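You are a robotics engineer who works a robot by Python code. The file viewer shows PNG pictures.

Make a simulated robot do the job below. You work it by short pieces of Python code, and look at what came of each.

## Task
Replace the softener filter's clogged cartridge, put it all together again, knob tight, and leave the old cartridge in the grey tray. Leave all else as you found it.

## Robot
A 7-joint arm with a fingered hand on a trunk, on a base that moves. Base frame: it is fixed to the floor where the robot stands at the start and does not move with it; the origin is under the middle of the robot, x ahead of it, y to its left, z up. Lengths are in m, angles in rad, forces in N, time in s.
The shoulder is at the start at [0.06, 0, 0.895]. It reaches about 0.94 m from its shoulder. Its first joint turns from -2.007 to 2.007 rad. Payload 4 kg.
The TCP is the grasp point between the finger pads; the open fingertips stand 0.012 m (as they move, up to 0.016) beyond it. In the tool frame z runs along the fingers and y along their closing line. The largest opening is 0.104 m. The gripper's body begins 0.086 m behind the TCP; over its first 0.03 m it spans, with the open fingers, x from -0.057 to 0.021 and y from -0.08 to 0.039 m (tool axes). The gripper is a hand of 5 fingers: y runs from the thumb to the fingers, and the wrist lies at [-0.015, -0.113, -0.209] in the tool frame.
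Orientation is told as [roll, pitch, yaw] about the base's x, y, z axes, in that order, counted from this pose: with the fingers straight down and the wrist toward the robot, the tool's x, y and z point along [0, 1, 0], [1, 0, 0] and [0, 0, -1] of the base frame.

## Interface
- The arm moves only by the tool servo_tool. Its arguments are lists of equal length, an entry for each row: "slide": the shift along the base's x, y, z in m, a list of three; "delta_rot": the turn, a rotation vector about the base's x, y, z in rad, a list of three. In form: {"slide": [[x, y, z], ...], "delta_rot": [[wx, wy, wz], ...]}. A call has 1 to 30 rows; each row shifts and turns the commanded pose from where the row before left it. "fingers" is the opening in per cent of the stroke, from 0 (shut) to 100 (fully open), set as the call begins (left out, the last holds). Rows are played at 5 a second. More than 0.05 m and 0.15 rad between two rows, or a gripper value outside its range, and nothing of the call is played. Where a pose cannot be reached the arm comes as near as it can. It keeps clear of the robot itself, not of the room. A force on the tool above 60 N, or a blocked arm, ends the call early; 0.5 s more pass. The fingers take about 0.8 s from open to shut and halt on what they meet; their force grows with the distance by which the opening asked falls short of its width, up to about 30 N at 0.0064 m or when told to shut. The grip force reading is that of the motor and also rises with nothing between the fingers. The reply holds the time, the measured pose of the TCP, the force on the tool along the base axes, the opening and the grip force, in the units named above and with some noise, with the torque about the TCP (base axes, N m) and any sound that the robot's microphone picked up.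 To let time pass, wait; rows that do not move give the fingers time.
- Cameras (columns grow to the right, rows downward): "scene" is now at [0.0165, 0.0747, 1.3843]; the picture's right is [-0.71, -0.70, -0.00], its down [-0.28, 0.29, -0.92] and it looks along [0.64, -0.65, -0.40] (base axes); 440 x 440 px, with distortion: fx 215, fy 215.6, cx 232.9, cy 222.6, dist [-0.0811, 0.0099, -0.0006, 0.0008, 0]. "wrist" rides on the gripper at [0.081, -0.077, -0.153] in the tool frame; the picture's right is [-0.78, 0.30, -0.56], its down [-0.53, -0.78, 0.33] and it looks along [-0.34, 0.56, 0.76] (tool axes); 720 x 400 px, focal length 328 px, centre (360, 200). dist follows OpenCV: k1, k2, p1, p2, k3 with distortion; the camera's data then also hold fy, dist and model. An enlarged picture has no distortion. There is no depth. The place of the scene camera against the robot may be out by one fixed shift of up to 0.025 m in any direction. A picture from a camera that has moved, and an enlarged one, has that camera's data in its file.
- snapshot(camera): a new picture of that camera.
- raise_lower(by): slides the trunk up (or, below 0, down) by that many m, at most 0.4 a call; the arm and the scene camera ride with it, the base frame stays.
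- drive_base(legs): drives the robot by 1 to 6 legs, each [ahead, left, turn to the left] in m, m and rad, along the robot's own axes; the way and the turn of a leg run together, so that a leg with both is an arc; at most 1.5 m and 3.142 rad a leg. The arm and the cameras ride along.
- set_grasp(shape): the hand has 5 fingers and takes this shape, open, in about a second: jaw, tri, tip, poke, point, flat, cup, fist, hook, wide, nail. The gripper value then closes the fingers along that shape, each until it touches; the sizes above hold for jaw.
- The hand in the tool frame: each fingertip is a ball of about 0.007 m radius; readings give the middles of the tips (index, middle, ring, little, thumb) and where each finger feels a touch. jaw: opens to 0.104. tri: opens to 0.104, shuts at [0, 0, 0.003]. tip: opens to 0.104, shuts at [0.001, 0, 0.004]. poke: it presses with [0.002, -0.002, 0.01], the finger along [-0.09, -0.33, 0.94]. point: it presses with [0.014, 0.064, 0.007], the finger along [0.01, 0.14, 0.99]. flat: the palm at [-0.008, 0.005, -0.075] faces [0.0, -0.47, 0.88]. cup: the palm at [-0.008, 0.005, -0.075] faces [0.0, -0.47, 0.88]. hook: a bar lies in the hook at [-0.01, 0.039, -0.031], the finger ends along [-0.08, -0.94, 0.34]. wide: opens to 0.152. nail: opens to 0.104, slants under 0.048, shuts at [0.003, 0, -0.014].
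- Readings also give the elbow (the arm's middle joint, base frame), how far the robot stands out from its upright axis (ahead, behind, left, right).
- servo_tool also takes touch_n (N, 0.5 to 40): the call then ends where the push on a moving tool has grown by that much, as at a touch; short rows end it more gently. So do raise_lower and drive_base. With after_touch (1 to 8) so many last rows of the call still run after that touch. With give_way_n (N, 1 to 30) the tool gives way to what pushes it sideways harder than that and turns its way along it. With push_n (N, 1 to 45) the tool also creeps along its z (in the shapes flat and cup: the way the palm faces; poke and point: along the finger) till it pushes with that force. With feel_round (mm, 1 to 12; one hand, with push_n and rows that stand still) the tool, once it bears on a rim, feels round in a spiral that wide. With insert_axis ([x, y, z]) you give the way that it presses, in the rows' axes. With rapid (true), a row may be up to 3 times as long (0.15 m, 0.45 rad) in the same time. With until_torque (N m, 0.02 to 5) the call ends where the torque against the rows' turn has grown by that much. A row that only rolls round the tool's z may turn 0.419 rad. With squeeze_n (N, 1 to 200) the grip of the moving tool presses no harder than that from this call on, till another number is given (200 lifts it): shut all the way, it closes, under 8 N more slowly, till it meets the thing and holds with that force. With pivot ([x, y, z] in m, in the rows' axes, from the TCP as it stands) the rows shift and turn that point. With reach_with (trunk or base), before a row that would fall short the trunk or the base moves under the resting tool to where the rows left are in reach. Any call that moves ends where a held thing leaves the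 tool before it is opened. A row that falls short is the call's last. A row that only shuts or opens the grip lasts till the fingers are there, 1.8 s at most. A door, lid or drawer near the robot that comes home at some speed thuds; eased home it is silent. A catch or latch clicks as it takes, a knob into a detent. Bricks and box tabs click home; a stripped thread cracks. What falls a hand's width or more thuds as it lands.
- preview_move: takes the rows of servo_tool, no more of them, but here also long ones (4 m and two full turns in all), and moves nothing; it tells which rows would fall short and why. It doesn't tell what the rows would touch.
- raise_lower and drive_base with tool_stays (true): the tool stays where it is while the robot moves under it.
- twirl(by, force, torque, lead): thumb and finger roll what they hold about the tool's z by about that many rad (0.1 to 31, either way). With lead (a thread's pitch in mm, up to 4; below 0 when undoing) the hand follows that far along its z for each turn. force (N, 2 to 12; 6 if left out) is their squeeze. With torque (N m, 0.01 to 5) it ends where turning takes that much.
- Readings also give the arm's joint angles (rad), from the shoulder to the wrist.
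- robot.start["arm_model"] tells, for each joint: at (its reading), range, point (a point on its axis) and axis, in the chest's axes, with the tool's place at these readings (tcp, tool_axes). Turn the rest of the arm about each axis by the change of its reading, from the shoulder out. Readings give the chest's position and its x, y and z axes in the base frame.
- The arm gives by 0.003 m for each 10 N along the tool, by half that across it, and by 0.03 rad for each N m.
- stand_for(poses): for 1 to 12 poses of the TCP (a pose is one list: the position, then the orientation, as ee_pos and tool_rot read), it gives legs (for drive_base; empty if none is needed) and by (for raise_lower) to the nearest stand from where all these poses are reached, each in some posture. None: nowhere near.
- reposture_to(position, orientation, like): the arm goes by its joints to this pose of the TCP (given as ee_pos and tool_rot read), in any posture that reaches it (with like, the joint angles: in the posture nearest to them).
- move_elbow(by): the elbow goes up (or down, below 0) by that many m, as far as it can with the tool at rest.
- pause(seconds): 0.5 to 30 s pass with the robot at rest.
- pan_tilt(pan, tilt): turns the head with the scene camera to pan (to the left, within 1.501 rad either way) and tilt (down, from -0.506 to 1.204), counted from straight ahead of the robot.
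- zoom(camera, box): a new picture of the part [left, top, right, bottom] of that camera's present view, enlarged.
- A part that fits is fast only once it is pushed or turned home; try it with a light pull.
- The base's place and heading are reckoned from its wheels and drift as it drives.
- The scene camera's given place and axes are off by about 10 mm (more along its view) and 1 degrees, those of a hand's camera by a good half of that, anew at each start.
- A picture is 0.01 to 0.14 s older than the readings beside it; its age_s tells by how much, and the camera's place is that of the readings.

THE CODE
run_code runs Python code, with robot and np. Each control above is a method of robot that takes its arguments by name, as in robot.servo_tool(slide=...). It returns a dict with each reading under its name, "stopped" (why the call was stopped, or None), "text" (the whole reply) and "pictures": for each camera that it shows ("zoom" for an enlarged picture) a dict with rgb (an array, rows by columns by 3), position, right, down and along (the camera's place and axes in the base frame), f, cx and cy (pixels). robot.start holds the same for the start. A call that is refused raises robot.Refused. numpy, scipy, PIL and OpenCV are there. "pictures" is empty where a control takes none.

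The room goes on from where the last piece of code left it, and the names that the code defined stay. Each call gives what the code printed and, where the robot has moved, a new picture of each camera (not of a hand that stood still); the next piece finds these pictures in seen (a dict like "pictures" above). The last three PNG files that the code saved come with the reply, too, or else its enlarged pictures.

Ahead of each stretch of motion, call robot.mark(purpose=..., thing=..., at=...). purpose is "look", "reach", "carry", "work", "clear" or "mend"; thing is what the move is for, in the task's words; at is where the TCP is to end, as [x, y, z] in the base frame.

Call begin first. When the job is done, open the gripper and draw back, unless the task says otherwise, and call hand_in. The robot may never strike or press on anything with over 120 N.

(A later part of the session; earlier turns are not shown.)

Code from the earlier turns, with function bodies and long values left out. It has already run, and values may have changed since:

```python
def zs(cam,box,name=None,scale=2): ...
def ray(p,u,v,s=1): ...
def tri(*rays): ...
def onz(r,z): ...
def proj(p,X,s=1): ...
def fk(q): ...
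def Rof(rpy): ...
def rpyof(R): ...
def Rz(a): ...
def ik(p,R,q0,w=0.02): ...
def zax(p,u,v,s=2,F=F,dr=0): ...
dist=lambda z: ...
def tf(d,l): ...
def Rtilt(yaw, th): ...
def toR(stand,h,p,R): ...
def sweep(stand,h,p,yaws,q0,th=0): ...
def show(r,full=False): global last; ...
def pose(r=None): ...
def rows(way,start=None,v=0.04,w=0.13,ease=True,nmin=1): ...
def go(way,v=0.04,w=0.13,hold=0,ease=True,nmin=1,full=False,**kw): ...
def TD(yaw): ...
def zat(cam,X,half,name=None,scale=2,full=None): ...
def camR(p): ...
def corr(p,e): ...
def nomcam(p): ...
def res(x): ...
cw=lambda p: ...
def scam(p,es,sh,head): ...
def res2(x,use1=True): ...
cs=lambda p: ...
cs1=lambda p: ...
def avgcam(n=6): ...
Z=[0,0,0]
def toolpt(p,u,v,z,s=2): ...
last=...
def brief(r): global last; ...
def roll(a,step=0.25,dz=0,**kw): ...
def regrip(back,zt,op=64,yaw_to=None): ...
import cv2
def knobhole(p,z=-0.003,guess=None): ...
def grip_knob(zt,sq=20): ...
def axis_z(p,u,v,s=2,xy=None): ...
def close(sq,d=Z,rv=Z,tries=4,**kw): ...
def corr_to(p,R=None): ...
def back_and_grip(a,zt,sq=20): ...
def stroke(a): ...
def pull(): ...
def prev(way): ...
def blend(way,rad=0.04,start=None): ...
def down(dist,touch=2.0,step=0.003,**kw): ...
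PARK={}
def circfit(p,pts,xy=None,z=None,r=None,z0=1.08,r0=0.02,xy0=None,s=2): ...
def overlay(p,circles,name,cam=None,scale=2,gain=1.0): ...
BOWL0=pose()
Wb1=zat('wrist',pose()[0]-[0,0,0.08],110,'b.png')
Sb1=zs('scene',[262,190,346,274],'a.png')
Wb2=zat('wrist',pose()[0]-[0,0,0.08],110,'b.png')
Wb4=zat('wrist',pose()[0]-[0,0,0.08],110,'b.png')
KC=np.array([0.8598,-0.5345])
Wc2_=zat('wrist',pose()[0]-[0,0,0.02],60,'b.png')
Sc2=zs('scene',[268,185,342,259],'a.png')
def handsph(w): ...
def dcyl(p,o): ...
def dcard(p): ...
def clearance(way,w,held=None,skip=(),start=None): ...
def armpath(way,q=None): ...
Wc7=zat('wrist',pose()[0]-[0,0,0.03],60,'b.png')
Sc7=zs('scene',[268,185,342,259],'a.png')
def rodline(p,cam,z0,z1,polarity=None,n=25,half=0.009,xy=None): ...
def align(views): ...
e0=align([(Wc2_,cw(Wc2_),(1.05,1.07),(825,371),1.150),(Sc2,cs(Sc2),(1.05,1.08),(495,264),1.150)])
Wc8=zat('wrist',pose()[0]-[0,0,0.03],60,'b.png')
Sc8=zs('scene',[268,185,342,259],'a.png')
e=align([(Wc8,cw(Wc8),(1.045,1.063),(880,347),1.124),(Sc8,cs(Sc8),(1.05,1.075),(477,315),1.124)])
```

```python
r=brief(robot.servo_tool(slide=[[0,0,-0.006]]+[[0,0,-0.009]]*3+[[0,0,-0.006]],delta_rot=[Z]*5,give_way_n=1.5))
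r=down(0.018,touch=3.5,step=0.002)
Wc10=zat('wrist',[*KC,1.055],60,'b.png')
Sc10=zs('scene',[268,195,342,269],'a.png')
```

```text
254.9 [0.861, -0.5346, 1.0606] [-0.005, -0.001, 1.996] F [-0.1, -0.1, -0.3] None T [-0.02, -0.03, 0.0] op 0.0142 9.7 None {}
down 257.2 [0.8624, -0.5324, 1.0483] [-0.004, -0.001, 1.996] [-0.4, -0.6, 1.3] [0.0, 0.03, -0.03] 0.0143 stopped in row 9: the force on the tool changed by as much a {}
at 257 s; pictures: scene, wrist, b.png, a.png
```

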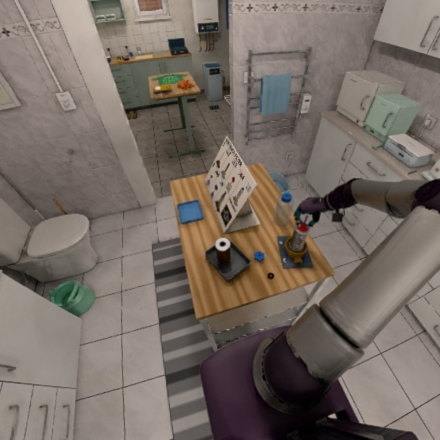

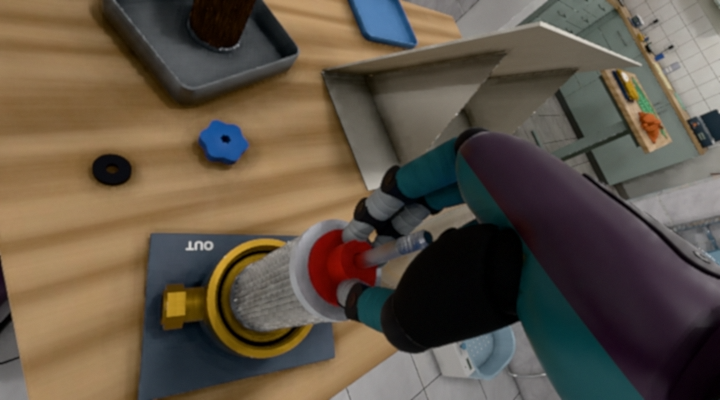

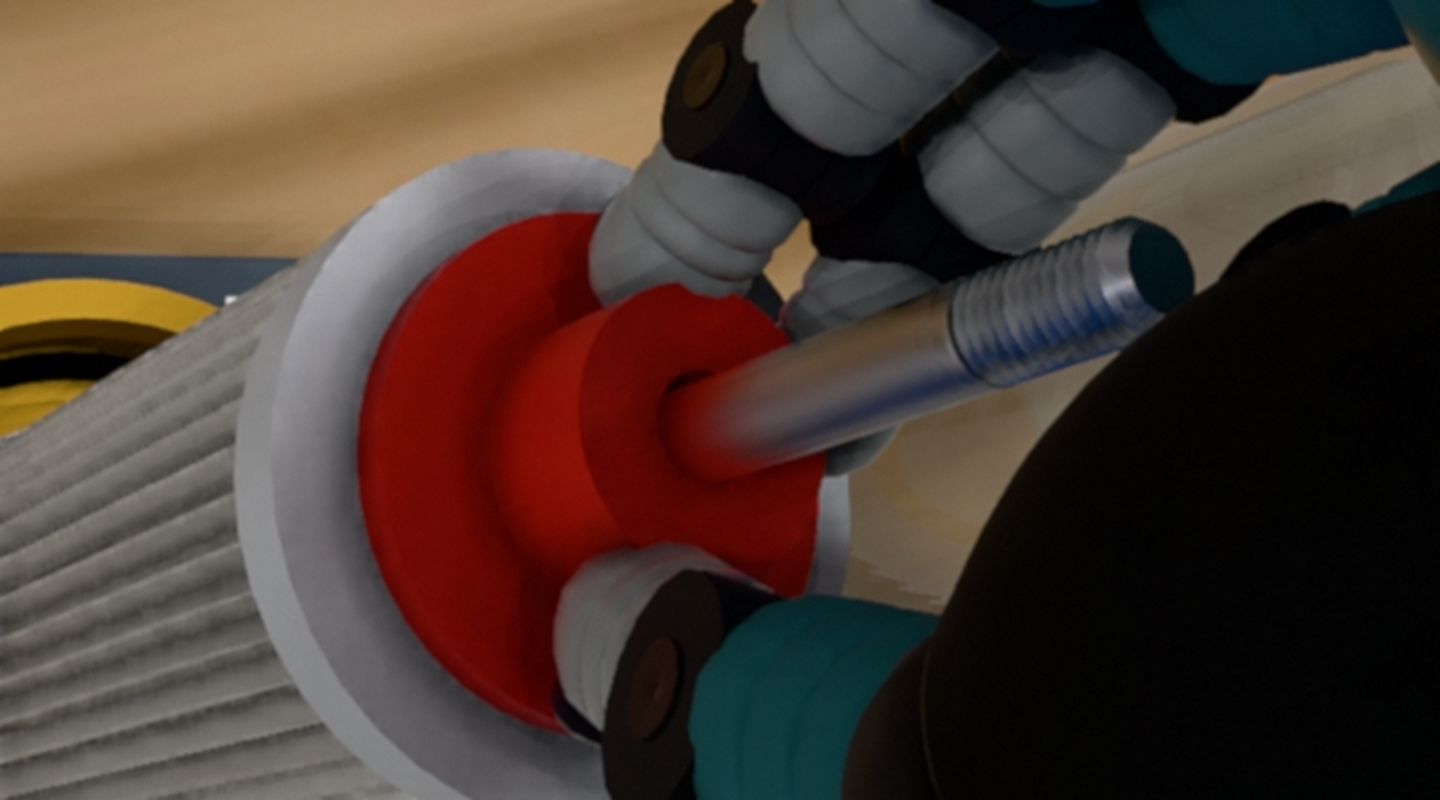

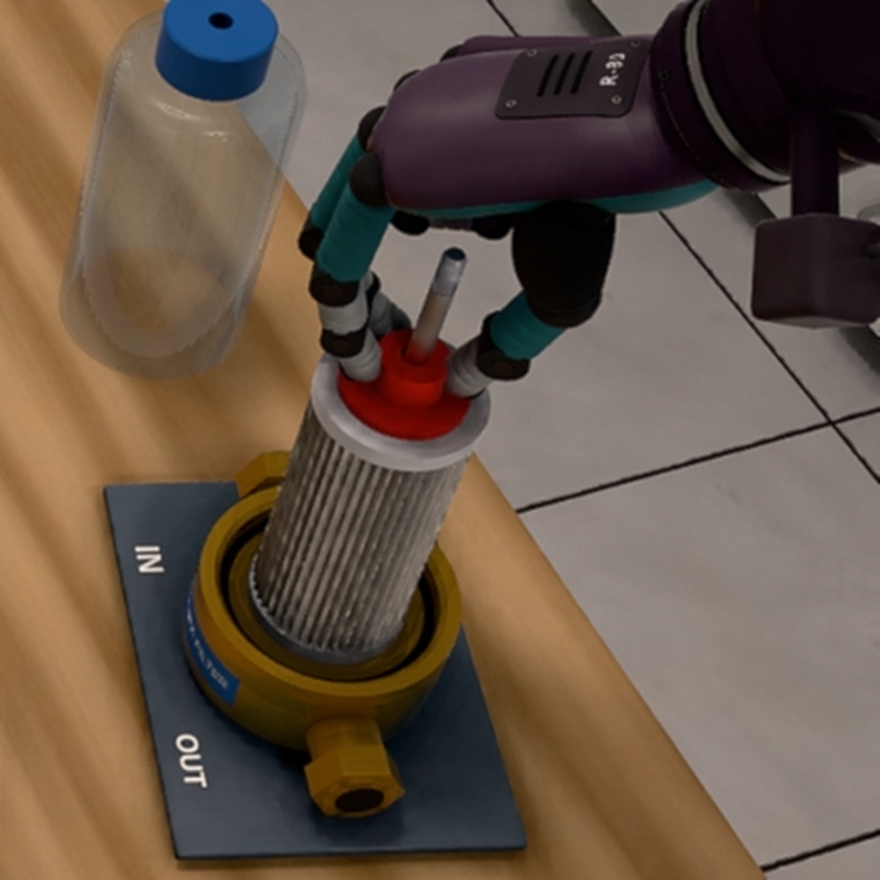

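```python
robot.mark(purpose='clear',thing='red cap',at=[*KC,1.14])
r=brief(robot.servo_tool(slide=[Z,Z],delta_rot=[Z]*2,fingers=45))
bP,bR=PARK['bowl'];print(bP,'hole at release',toolpt(Wb4,973,338,-0.007),'held',toolpt(Wb2,975,335,-0.007))
robot.mark(purpose='reach',thing='clear bowl, by its collar',at=bP.tolist())
P,R=pose()
go(blend([([P[0],P[1],1.15],None),([bP[0],bP[1],1.135],TD(1.5)),([bP[0],bP[1],1.055],TD(1.5))],rad=[0.02,0.04]),fingers=62)
Sc11=zs('scene',[268,195,342,269],'a.png')
go([([bP[0],bP[1],1.0236],TD(1.5))],v=0.014,hold=1)
Wb5=zat('wrist',pose()[0]-[0,0,0.08],110,'b.png')
```

```text
258.8 [0.8625, -0.5325, 1.0481] [-0.005, -0.001, 1.996] F [0.1, 0.3, 0.2] [0.02, -0.13, 0.41] T [0.02, -0.01, 0.03] op 0.0457 0.1 None {}
[ 0.9433 -0.3684  1.0236] hole at release [ 0.0004 -0.0017 -0.007 ] held [-0.0001 -0.0003 -0.007 ]
{'clock': 261.5, 'ee_pos': [0.9423, -0.3723, 1.0548], 'tool_rot': [0.0, -0.002, 1.502], 'wrist_force': [-0.3, 0.4, -0.1], 'torque': [0.0, 0.01, -0.02], 'opening': 0.0641, 'grip_force': 0.1} STOP: None
    joints allow a turn about the tool's z of : [2.443, -0.698]
{'clock': 263.0, 'ee_pos': [0.9428, -0.3654, 1.0236], 'tool_rot': [0.003, 0.001, 1.495], 'wrist_force': [-0.4, 0.3, -0.4], 'torque': [-0.02, 0.0, 0.01], 'opening': 0.0641, 'grip_force': 0.0} STOP: None
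    joints allow a turn about the tool's z of : [2.443, -0.698]
at 263 s; pictures: scene, wrist, a.png, b.png
```

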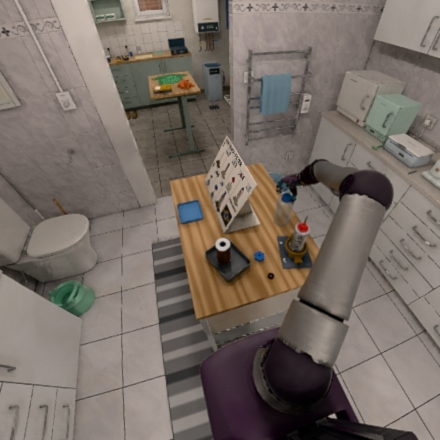

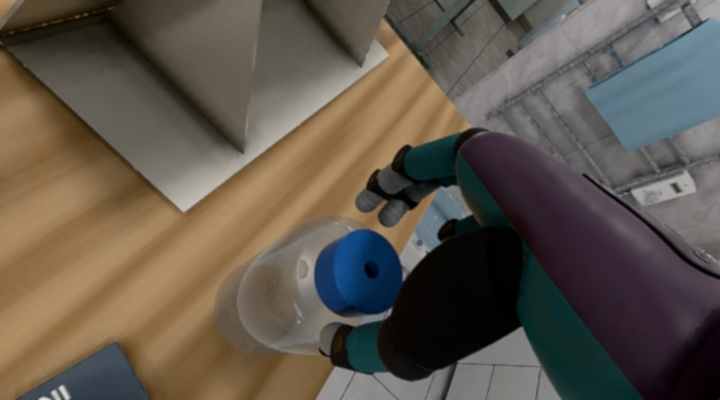

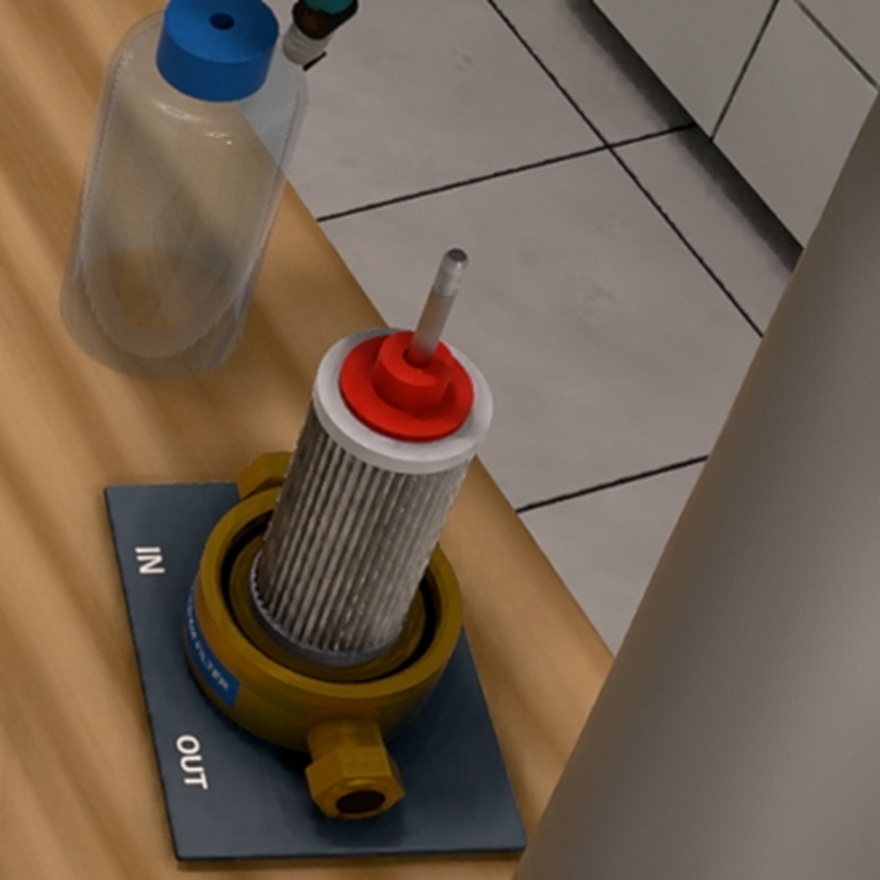

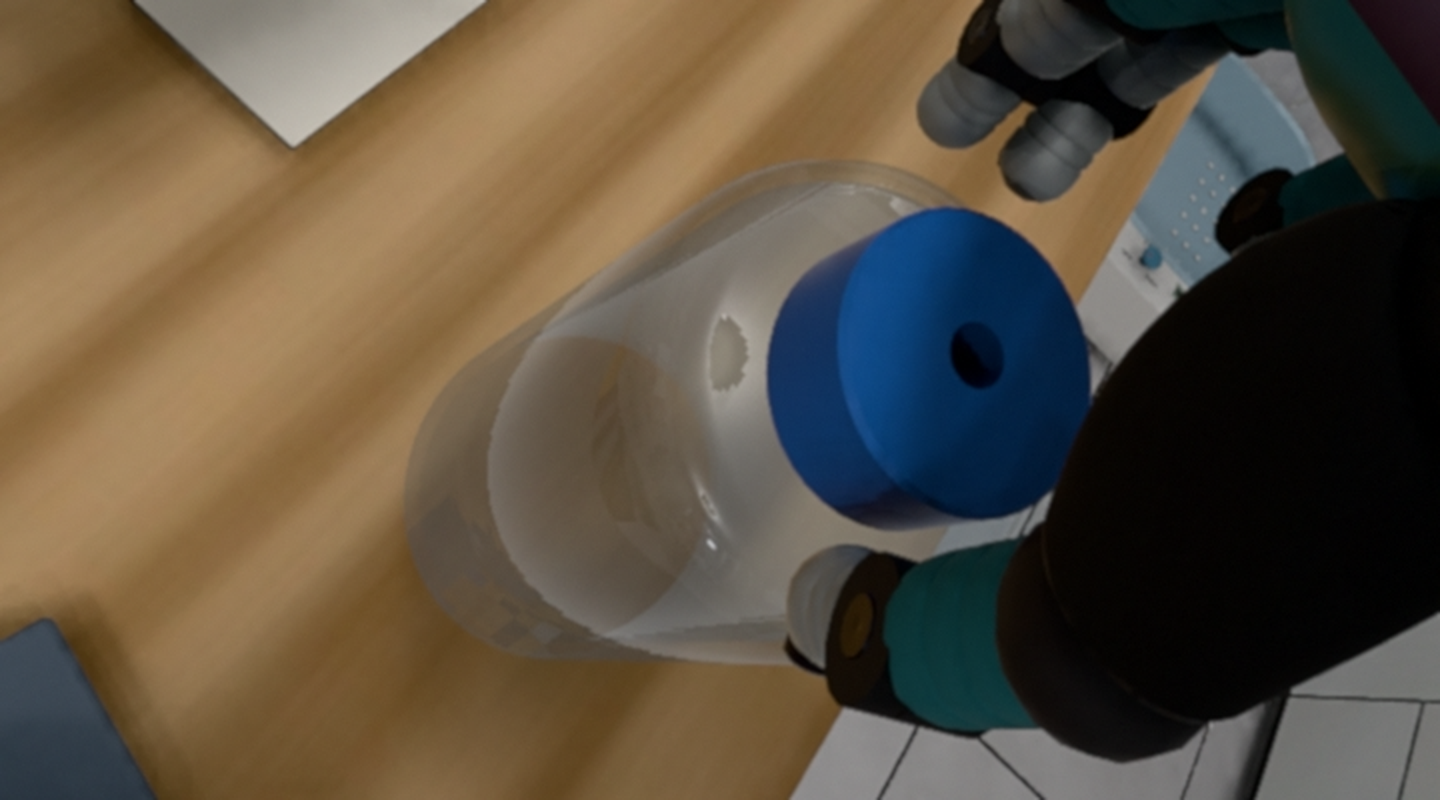

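```python
h=toolpt(Wb5,977,354,-0.007);print(h)
P,R=pose();d=R@np.array([h[0]-0.0,h[1]+0.001,0]);print(d)
brief(robot.servo_tool(slide=[d.tolist(),Z],delta_rot=[Z,Z]))
close(20)
Wb6=zat('wrist',pose()[0]-[0,0,0.08],110,'b.png')
```

```text
[-0.0025 -0.004  -0.007 ]
[ 0.0023 -0.0031 -0.    ]
263.7 [0.9455, -0.3689, 1.023] [0.003, 0.0, 1.495] F [-0.1, -0.3, -0.2] None T [0.0, 0.0, -0.01] op 0.0641 0.1 None {}
266.1 [0.9456, -0.3691, 1.0228] [0.002, 0.001, 1.495] F [1.0, 0.5, 0.5] [0.14, -0.05, -0.08] T [0.02, -0.06, 0.02] op 0.0334 20.0 None {}
   touch [[0.008, 0.0195, 0.0039], [-0.0058, 0.0189, 0.0047], None, None, [-0.0005, -0.0218, 0.0033]] tips [[0.0101, 0.0242, 0.0046], [-0.0091, 0.0231, 0.0038], [-0.0007, -0.0272, 0.0033]]
at 266 s; pictures: scene, wrist, b.png
```

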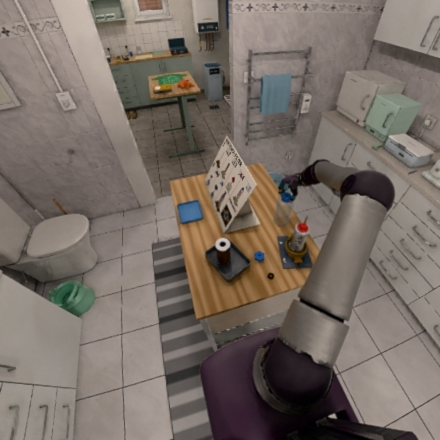

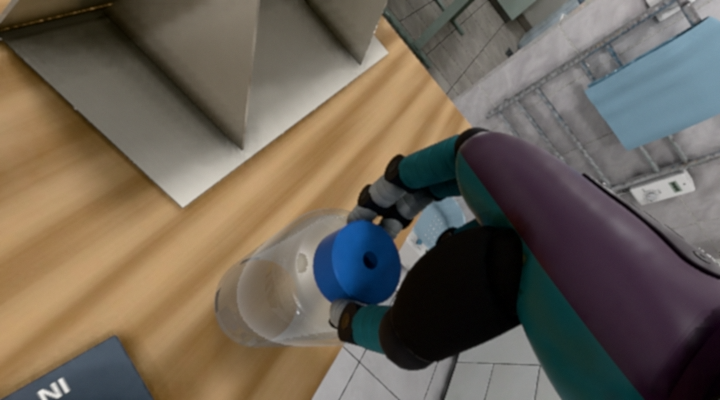

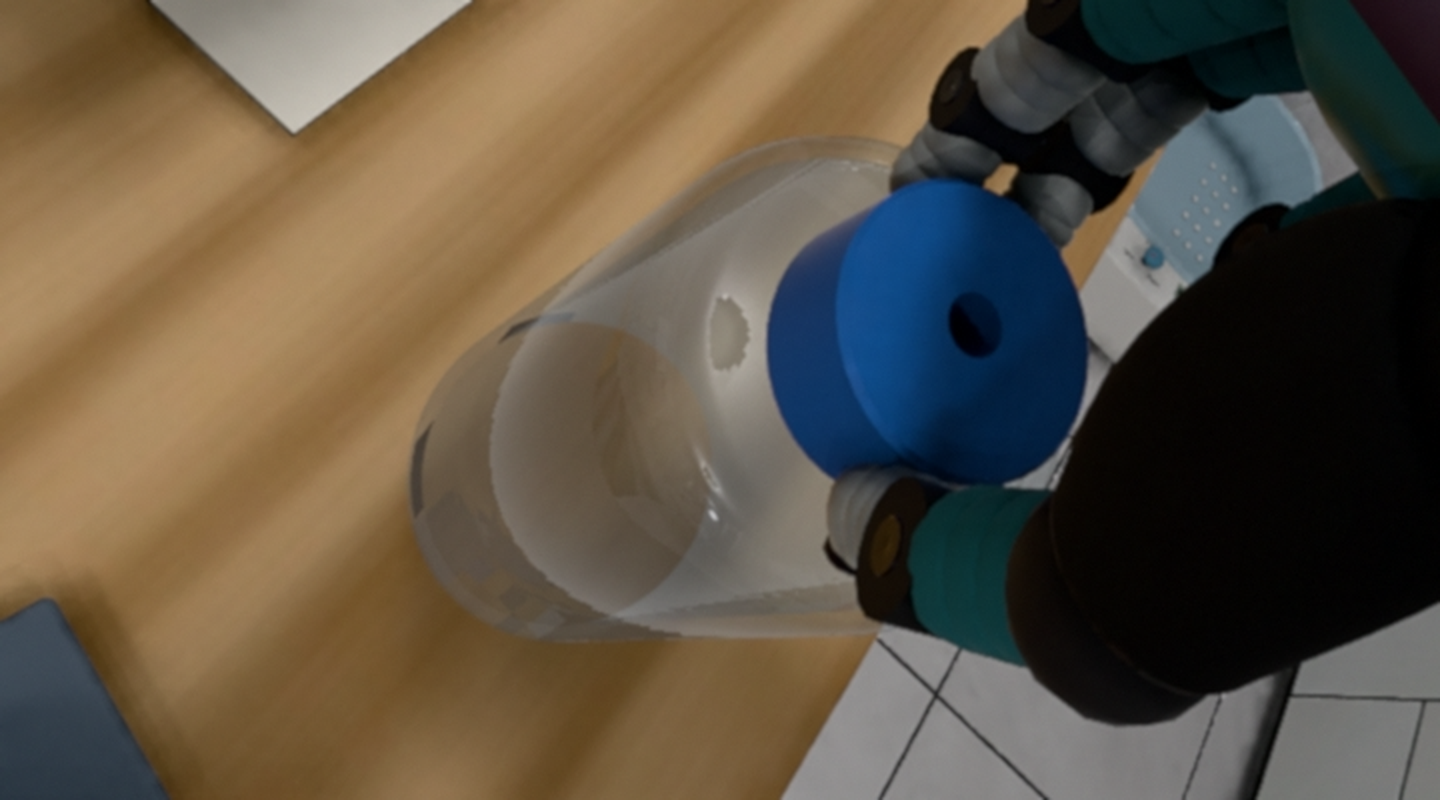

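```python
robot.mark(purpose='carry',thing='clear bowl onto the filter',at=BOWL0[0].tolist())
P,R=pose()
go(blend([([P[0],P[1],1.315],None),([0.8607,-0.5343,1.315],TD(1.8)),([0.8607,-0.5343,1.215],TD(1.8))],rad=[0.05,0.025]),v=0.033,hold=2)
Wb7=zat('wrist',pose()[0]-[0,0,0.08],110,'b.png')
Sb7=zs('scene',[266,172,350,256],'a.png')
print(last['joint angles'])
```

```text
{'clock': 270.4, 'ee_pos': [0.8622, -0.5348, 1.2157], 'tool_rot': [0.002, 0.005, 1.806], 'wrist_force': [-0.1, 0.0, -2.2], 'torque': [0.03, 0.01, 0.01], 'opening': 0.0321, 'grip_force': 20.1} STOP: None
    mean force : [0.33, -0.32, -2.25]
    touch : [[0.008, 0.0197, 0.0038], [-0.0063, 0.0197, 0.0047], None, None, [0.0004, -0.0215, 0.0028]]
    joints allow a turn about the tool's z of : [3.84, -1.396]
[1.183, 0.548, 0.504, 1.436, 0.417, 1.094, -1.522]
at 270 s; pictures: scene, wrist, b.png, a.png
```

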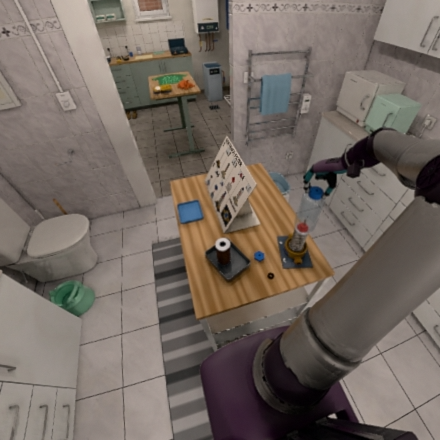

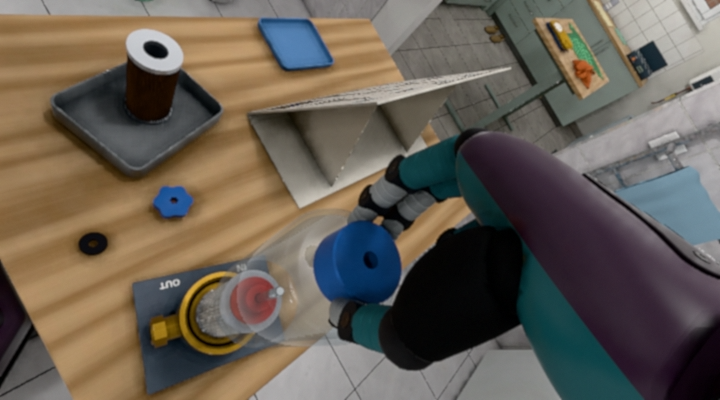

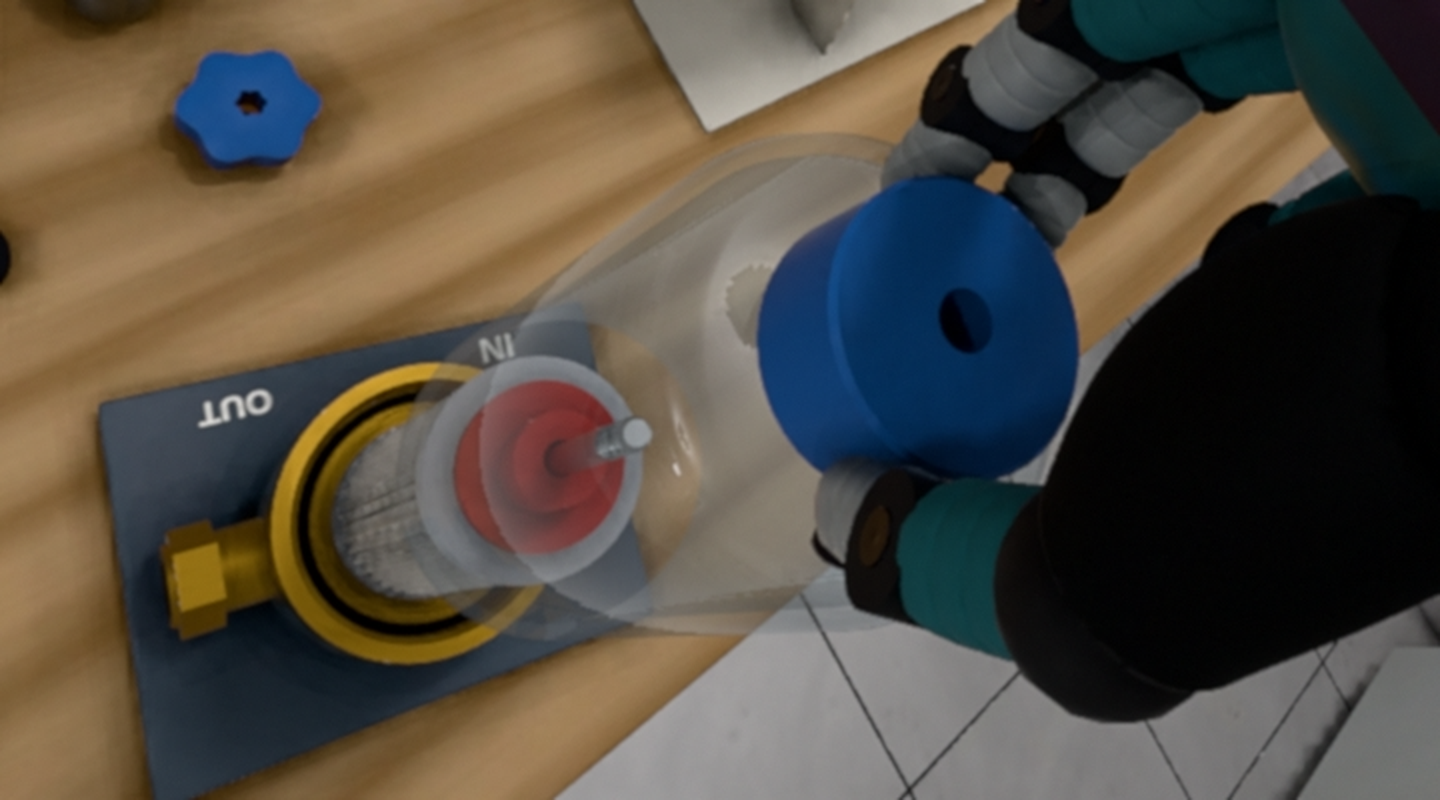

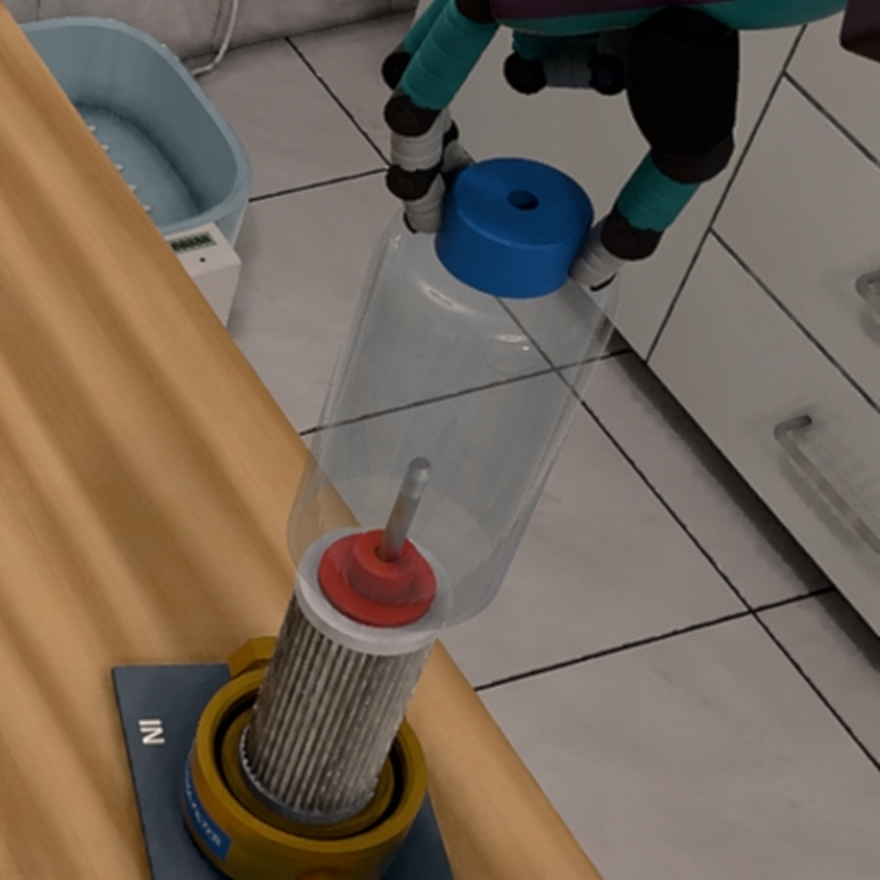

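```python
zr=1.2157-0.163
print('scene rim',circfit(cs(Sb7),[(287,533),(298,575),(340,617),(400,634),(460,625),(492,597)],z=zr,r0=0.041), 'rod',onz(ray(cs(Sb7),421,465,2),1.099),'hole',onz(ray(cs(Sb7),523,200,2),1.2227))
print('wrist rim',circfit(cw(Wb7),[(399,470),(415,550),(465,612),(545,638),(410,415),(455,352)],z=zr,r0=0.041),'rod',onz(ray(cw(Wb7),636,433,2),1.099),'hole',onz(ray(cw(Wb7),966,320,2),1.2227))
print('removal: scene rim',circfit(cs(Sb1),[(312,398),(325,450),(370,487),(425,500),(490,487),(520,448)],z=1.1801-0.163,r0=0.041))
print('removal: wrist rim',circfit(cw(Wb1),[(416,480),(435,560),(490,620),(560,644),(425,425),(470,365)],z=1.1801-0.163,r0=0.041),onz(ray(cw(Wb1),708,411,2),1.099))
overlay(Sb7,[([*KC,zr],0.041)],'a.png',cam=cs(Sb7));overlay(Wb7,[([*KC,zr],0.041)],'b.png',cam=cw(Wb7))
```

```text
scene rim (array([ 0.8564, -0.5372]), 1.0527, np.float64(0.039), np.float64(0.00061)) rod [ 0.8588 -0.5345  1.099 ] hole [ 0.8627 -0.533   1.2227]
wrist rim (array([ 0.8603, -0.5366]), 1.0527, np.float64(0.0402), np.float64(0.00033)) rod [ 0.8591 -0.5357  1.099 ] hole [ 0.8609 -0.5341  1.2227]
removal: scene rim (array([ 0.8613, -0.5358]), 1.0171, np.float64(0.0403), np.float64(0.00066))
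removal: wrist rim (array([ 0.8634, -0.5371]), 1.0171, np.float64(0.0398), np.float64(0.00075)) [ 0.8599 -0.5363  1.099 ]
at 270 s; pictures: a.png, b.png
```

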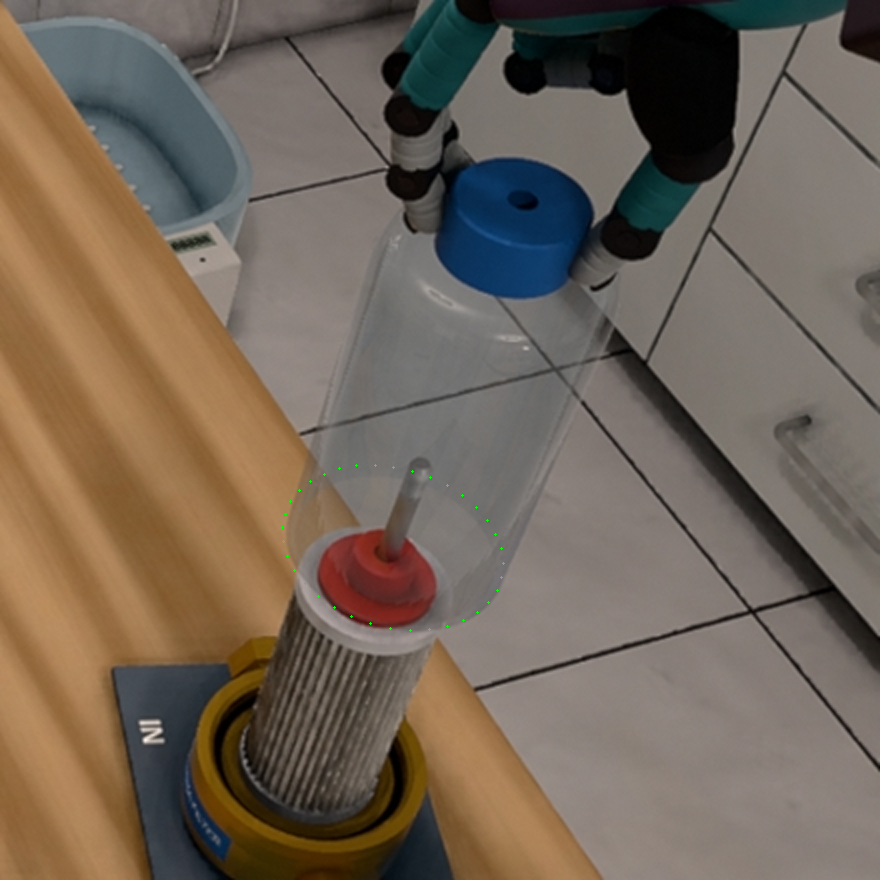

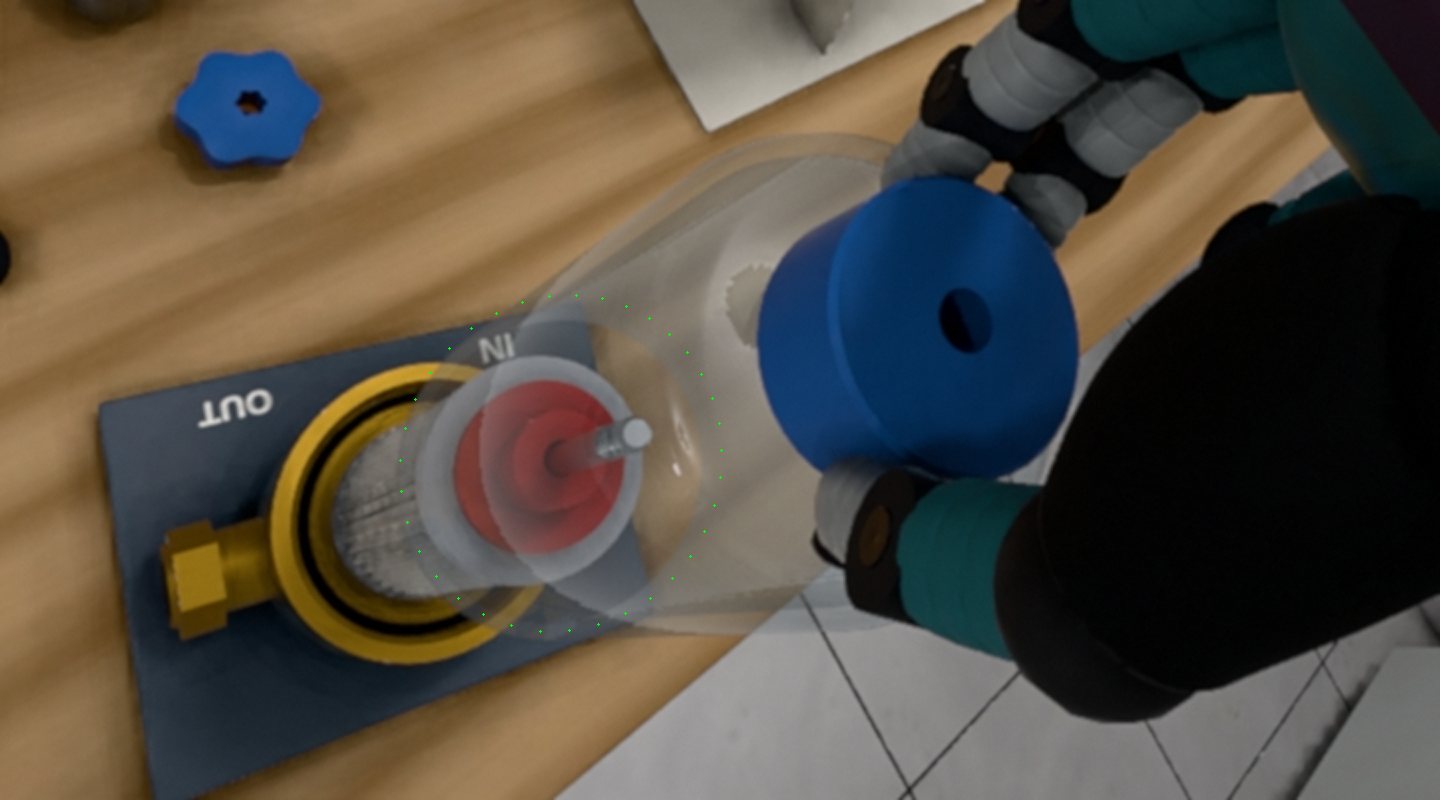

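```python
r=brief(robot.servo_tool(slide=[[-0.0005,0,-0.005]]+[[0,0,-0.005]]*6,delta_rot=[Z]*7,touch_n=3))
if not r['stopped']:
    r=brief(robot.servo_tool(slide=[[0,0,-0.008],[0,0,-0.018],[0,0,-0.018],[0,0,-0.009],Z,Z],delta_rot=[Z]*6))
Wb8=zat('wrist',pose()[0]-[0,0,0.03],70,'b.png')
Sb8=zs('scene',[268,190,342,264],'a.png')
```

```text
272.3 [0.8601, -0.5358, 1.1798] [0.002, 0.005, 1.806] F [-0.4, 0.0, -1.1] None T [0.03, 0.04, -0.01] op 0.0321 19.8 None {}
273.7 [0.8591, -0.5329, 1.1263] [0.002, 0.005, 1.806] F [0.0, 0.6, -1.8] [0.07, -0.06, -2.32] T [0.04, 0.0, 0.04] op 0.0317 20.5 None {}
at 274 s; pictures: scene, wrist, b.png, a.png
```

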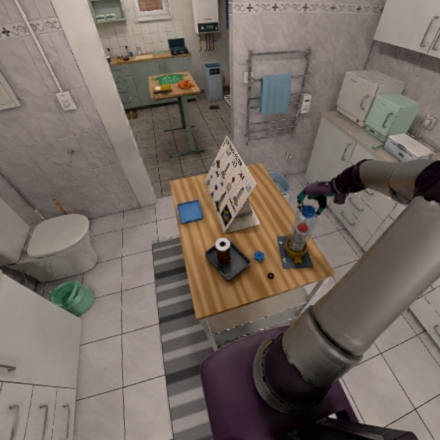

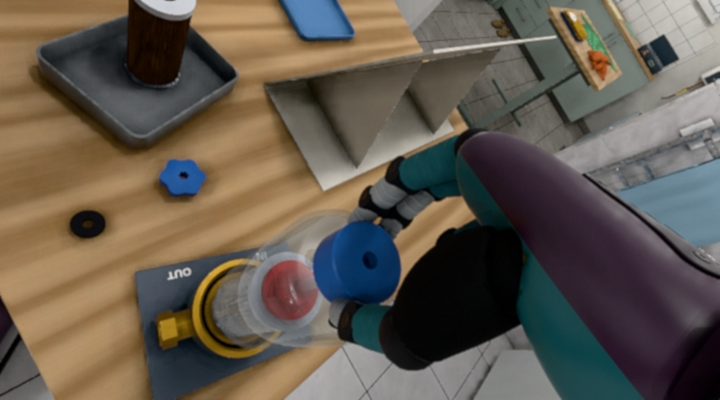

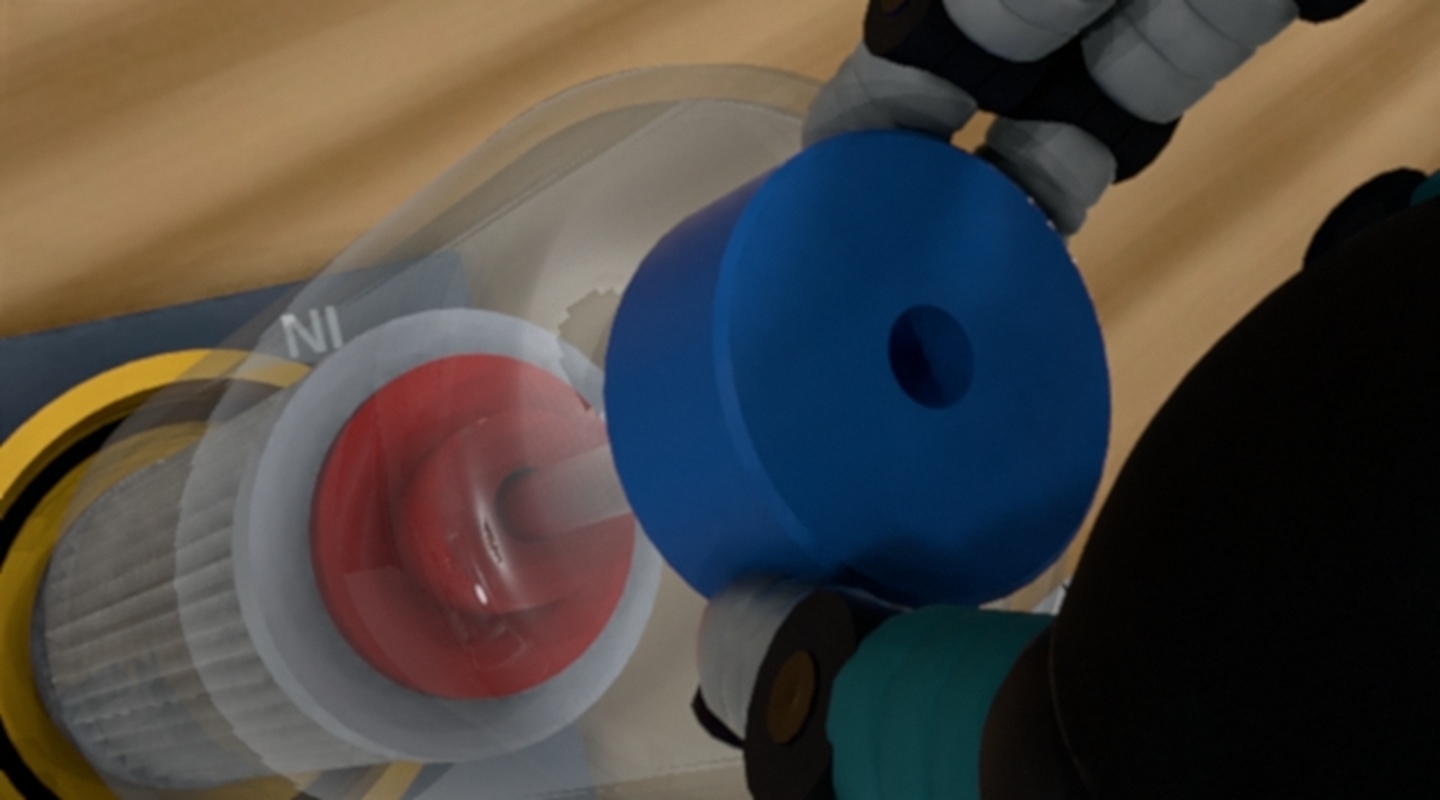

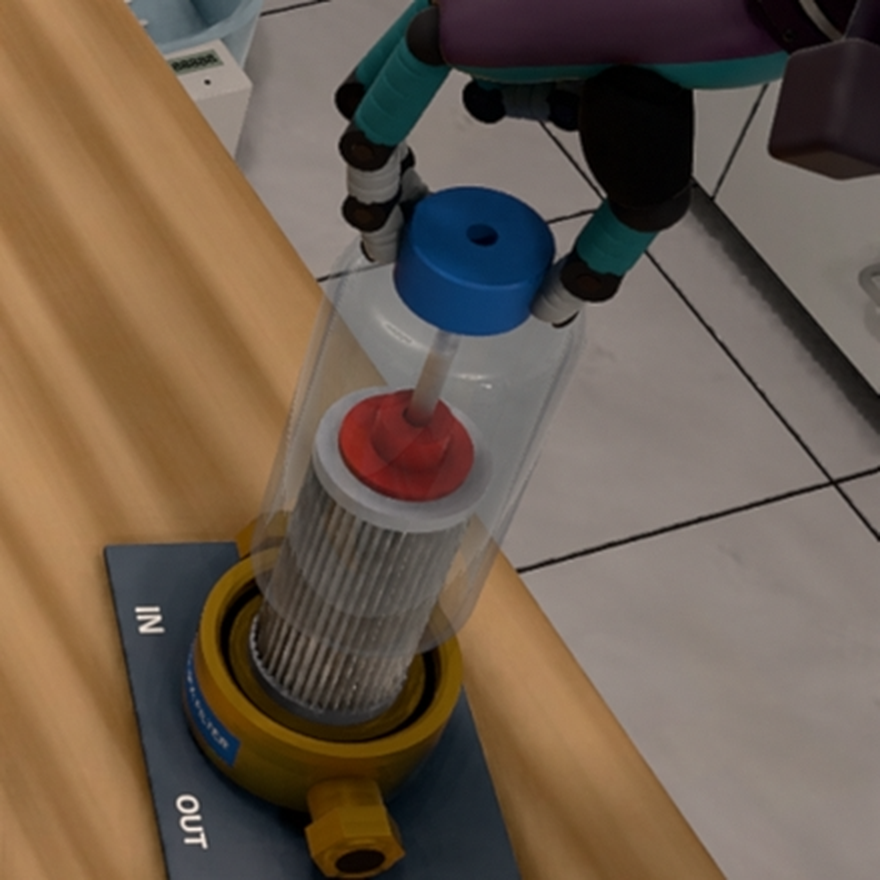

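```python
e=align([(Wb8,cw(Wb8),(1.052,1.062),(931,356),1.1333),(Sb8,cs(Sb8),(1.058,1.08),(482,234),1.1333)]);print(e)
if np.linalg.norm(e)<0.003:
    r=brief(robot.servo_tool(slide=[[-e[0]*0.9,-e[1]*0.9,-0.002]]+[[0,0,-0.0025]]*6+[[0,0,-0.004]]*5,delta_rot=[Z]*12,touch_n=3.0))
Wb9=zat('wrist',pose()[0]-[0,0,0.03],70,'b.png')
Sb9=zs('scene',[268,200,342,274],'a.png')
```

```text
normal [-0.838   0.5457] rod off -0.0012 width 0.0082 hole-rod 0.0015 hole xy [ 0.8612 -0.5319]
  normal [-0.4398  0.8981] rod off 0.0005 width 0.0077 hole-rod 0.0014 hole xy [ 0.8608 -0.5318]
[-0.0011  0.001 ]
276.6 [0.8611, -0.5358, 1.0889] [0.002, 0.005, 1.806] F [-0.5, 0.0, -1.1] None T [0.03, -0.01, 0.01] op 0.0317 19.7 None {}
at 277 s; pictures: scene, wrist, b.png, a.png
```

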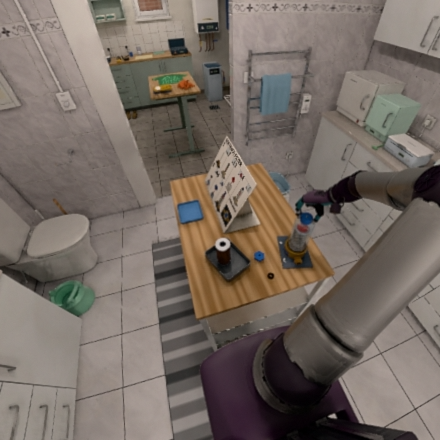

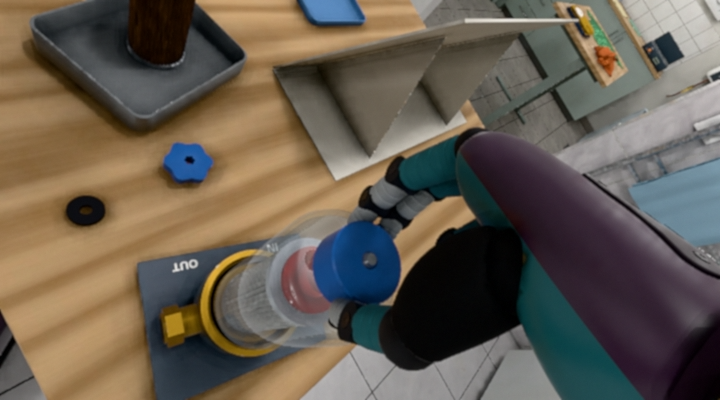

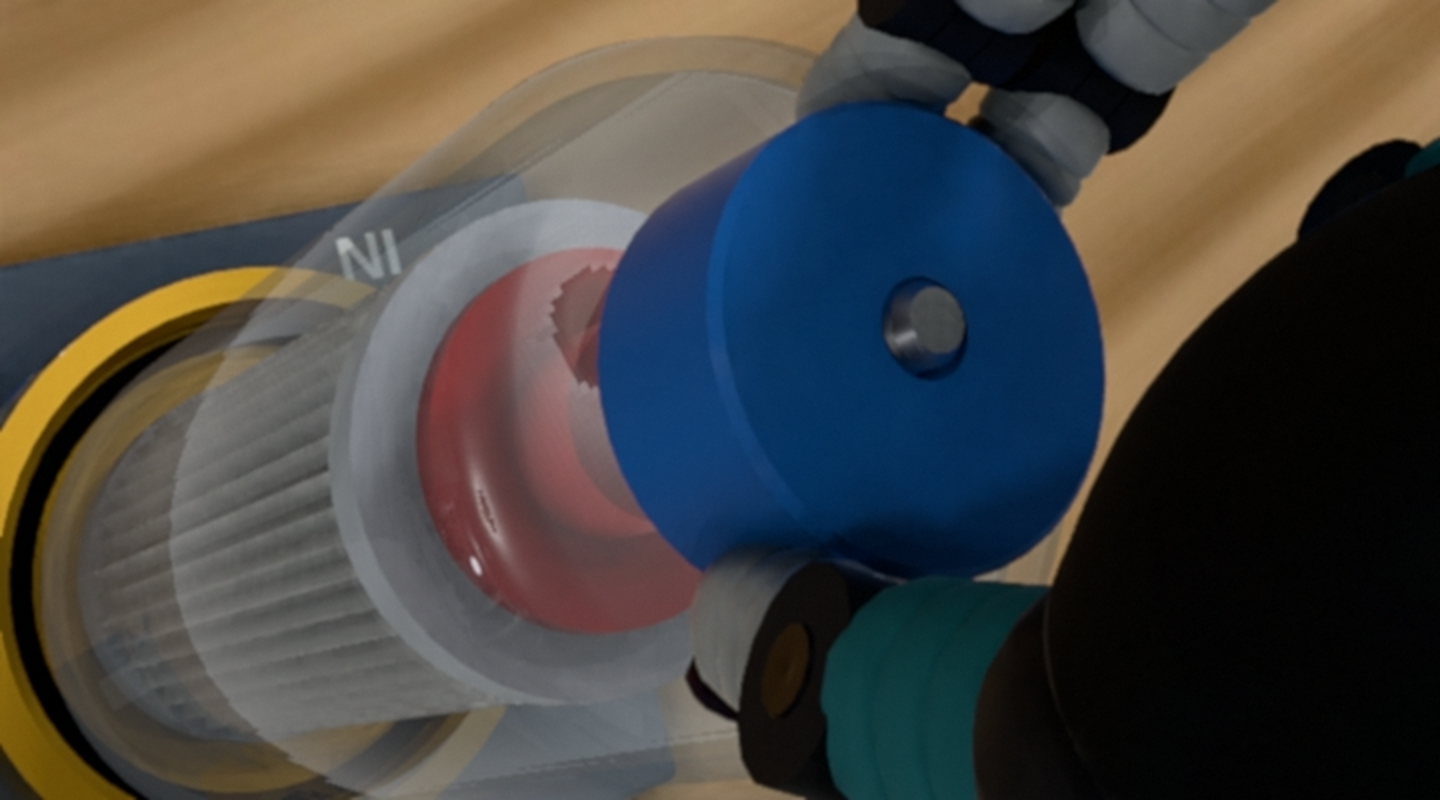

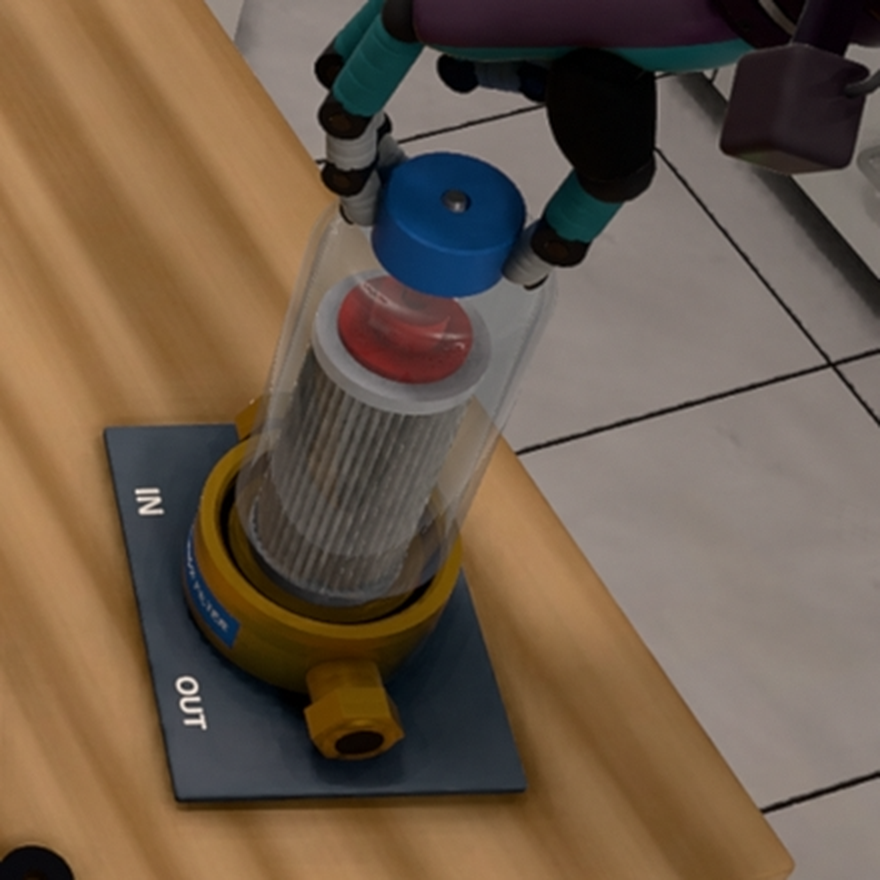

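```python
print('scene rim',circfit(cs(Sb9),[(237,503),(247,545),(290,590),(350,606),(410,597),(448,565)],z=1.0889-0.163,r=0.040))
r=down(0.026,touch=5,step=0.002)
Wb10=zat('wrist',pose()[0],75,'b.png')
Sb10=zs('scene',[262,200,336,274],'a.png')
```

```text
scene rim (array([ 0.8575, -0.5387]), 0.9259, 0.04, np.float64(0.00116))
down 279.9 [0.8609, -0.5354, 1.0693] [0.002, 0.005, 1.806] [0.2, 0.1, 0.2] [0.04, 0.0, 0.02] 0.032 stopped in row 13: the force on the tool changed by as much  {}
at 280 s; pictures: scene, wrist, b.png, a.png
```

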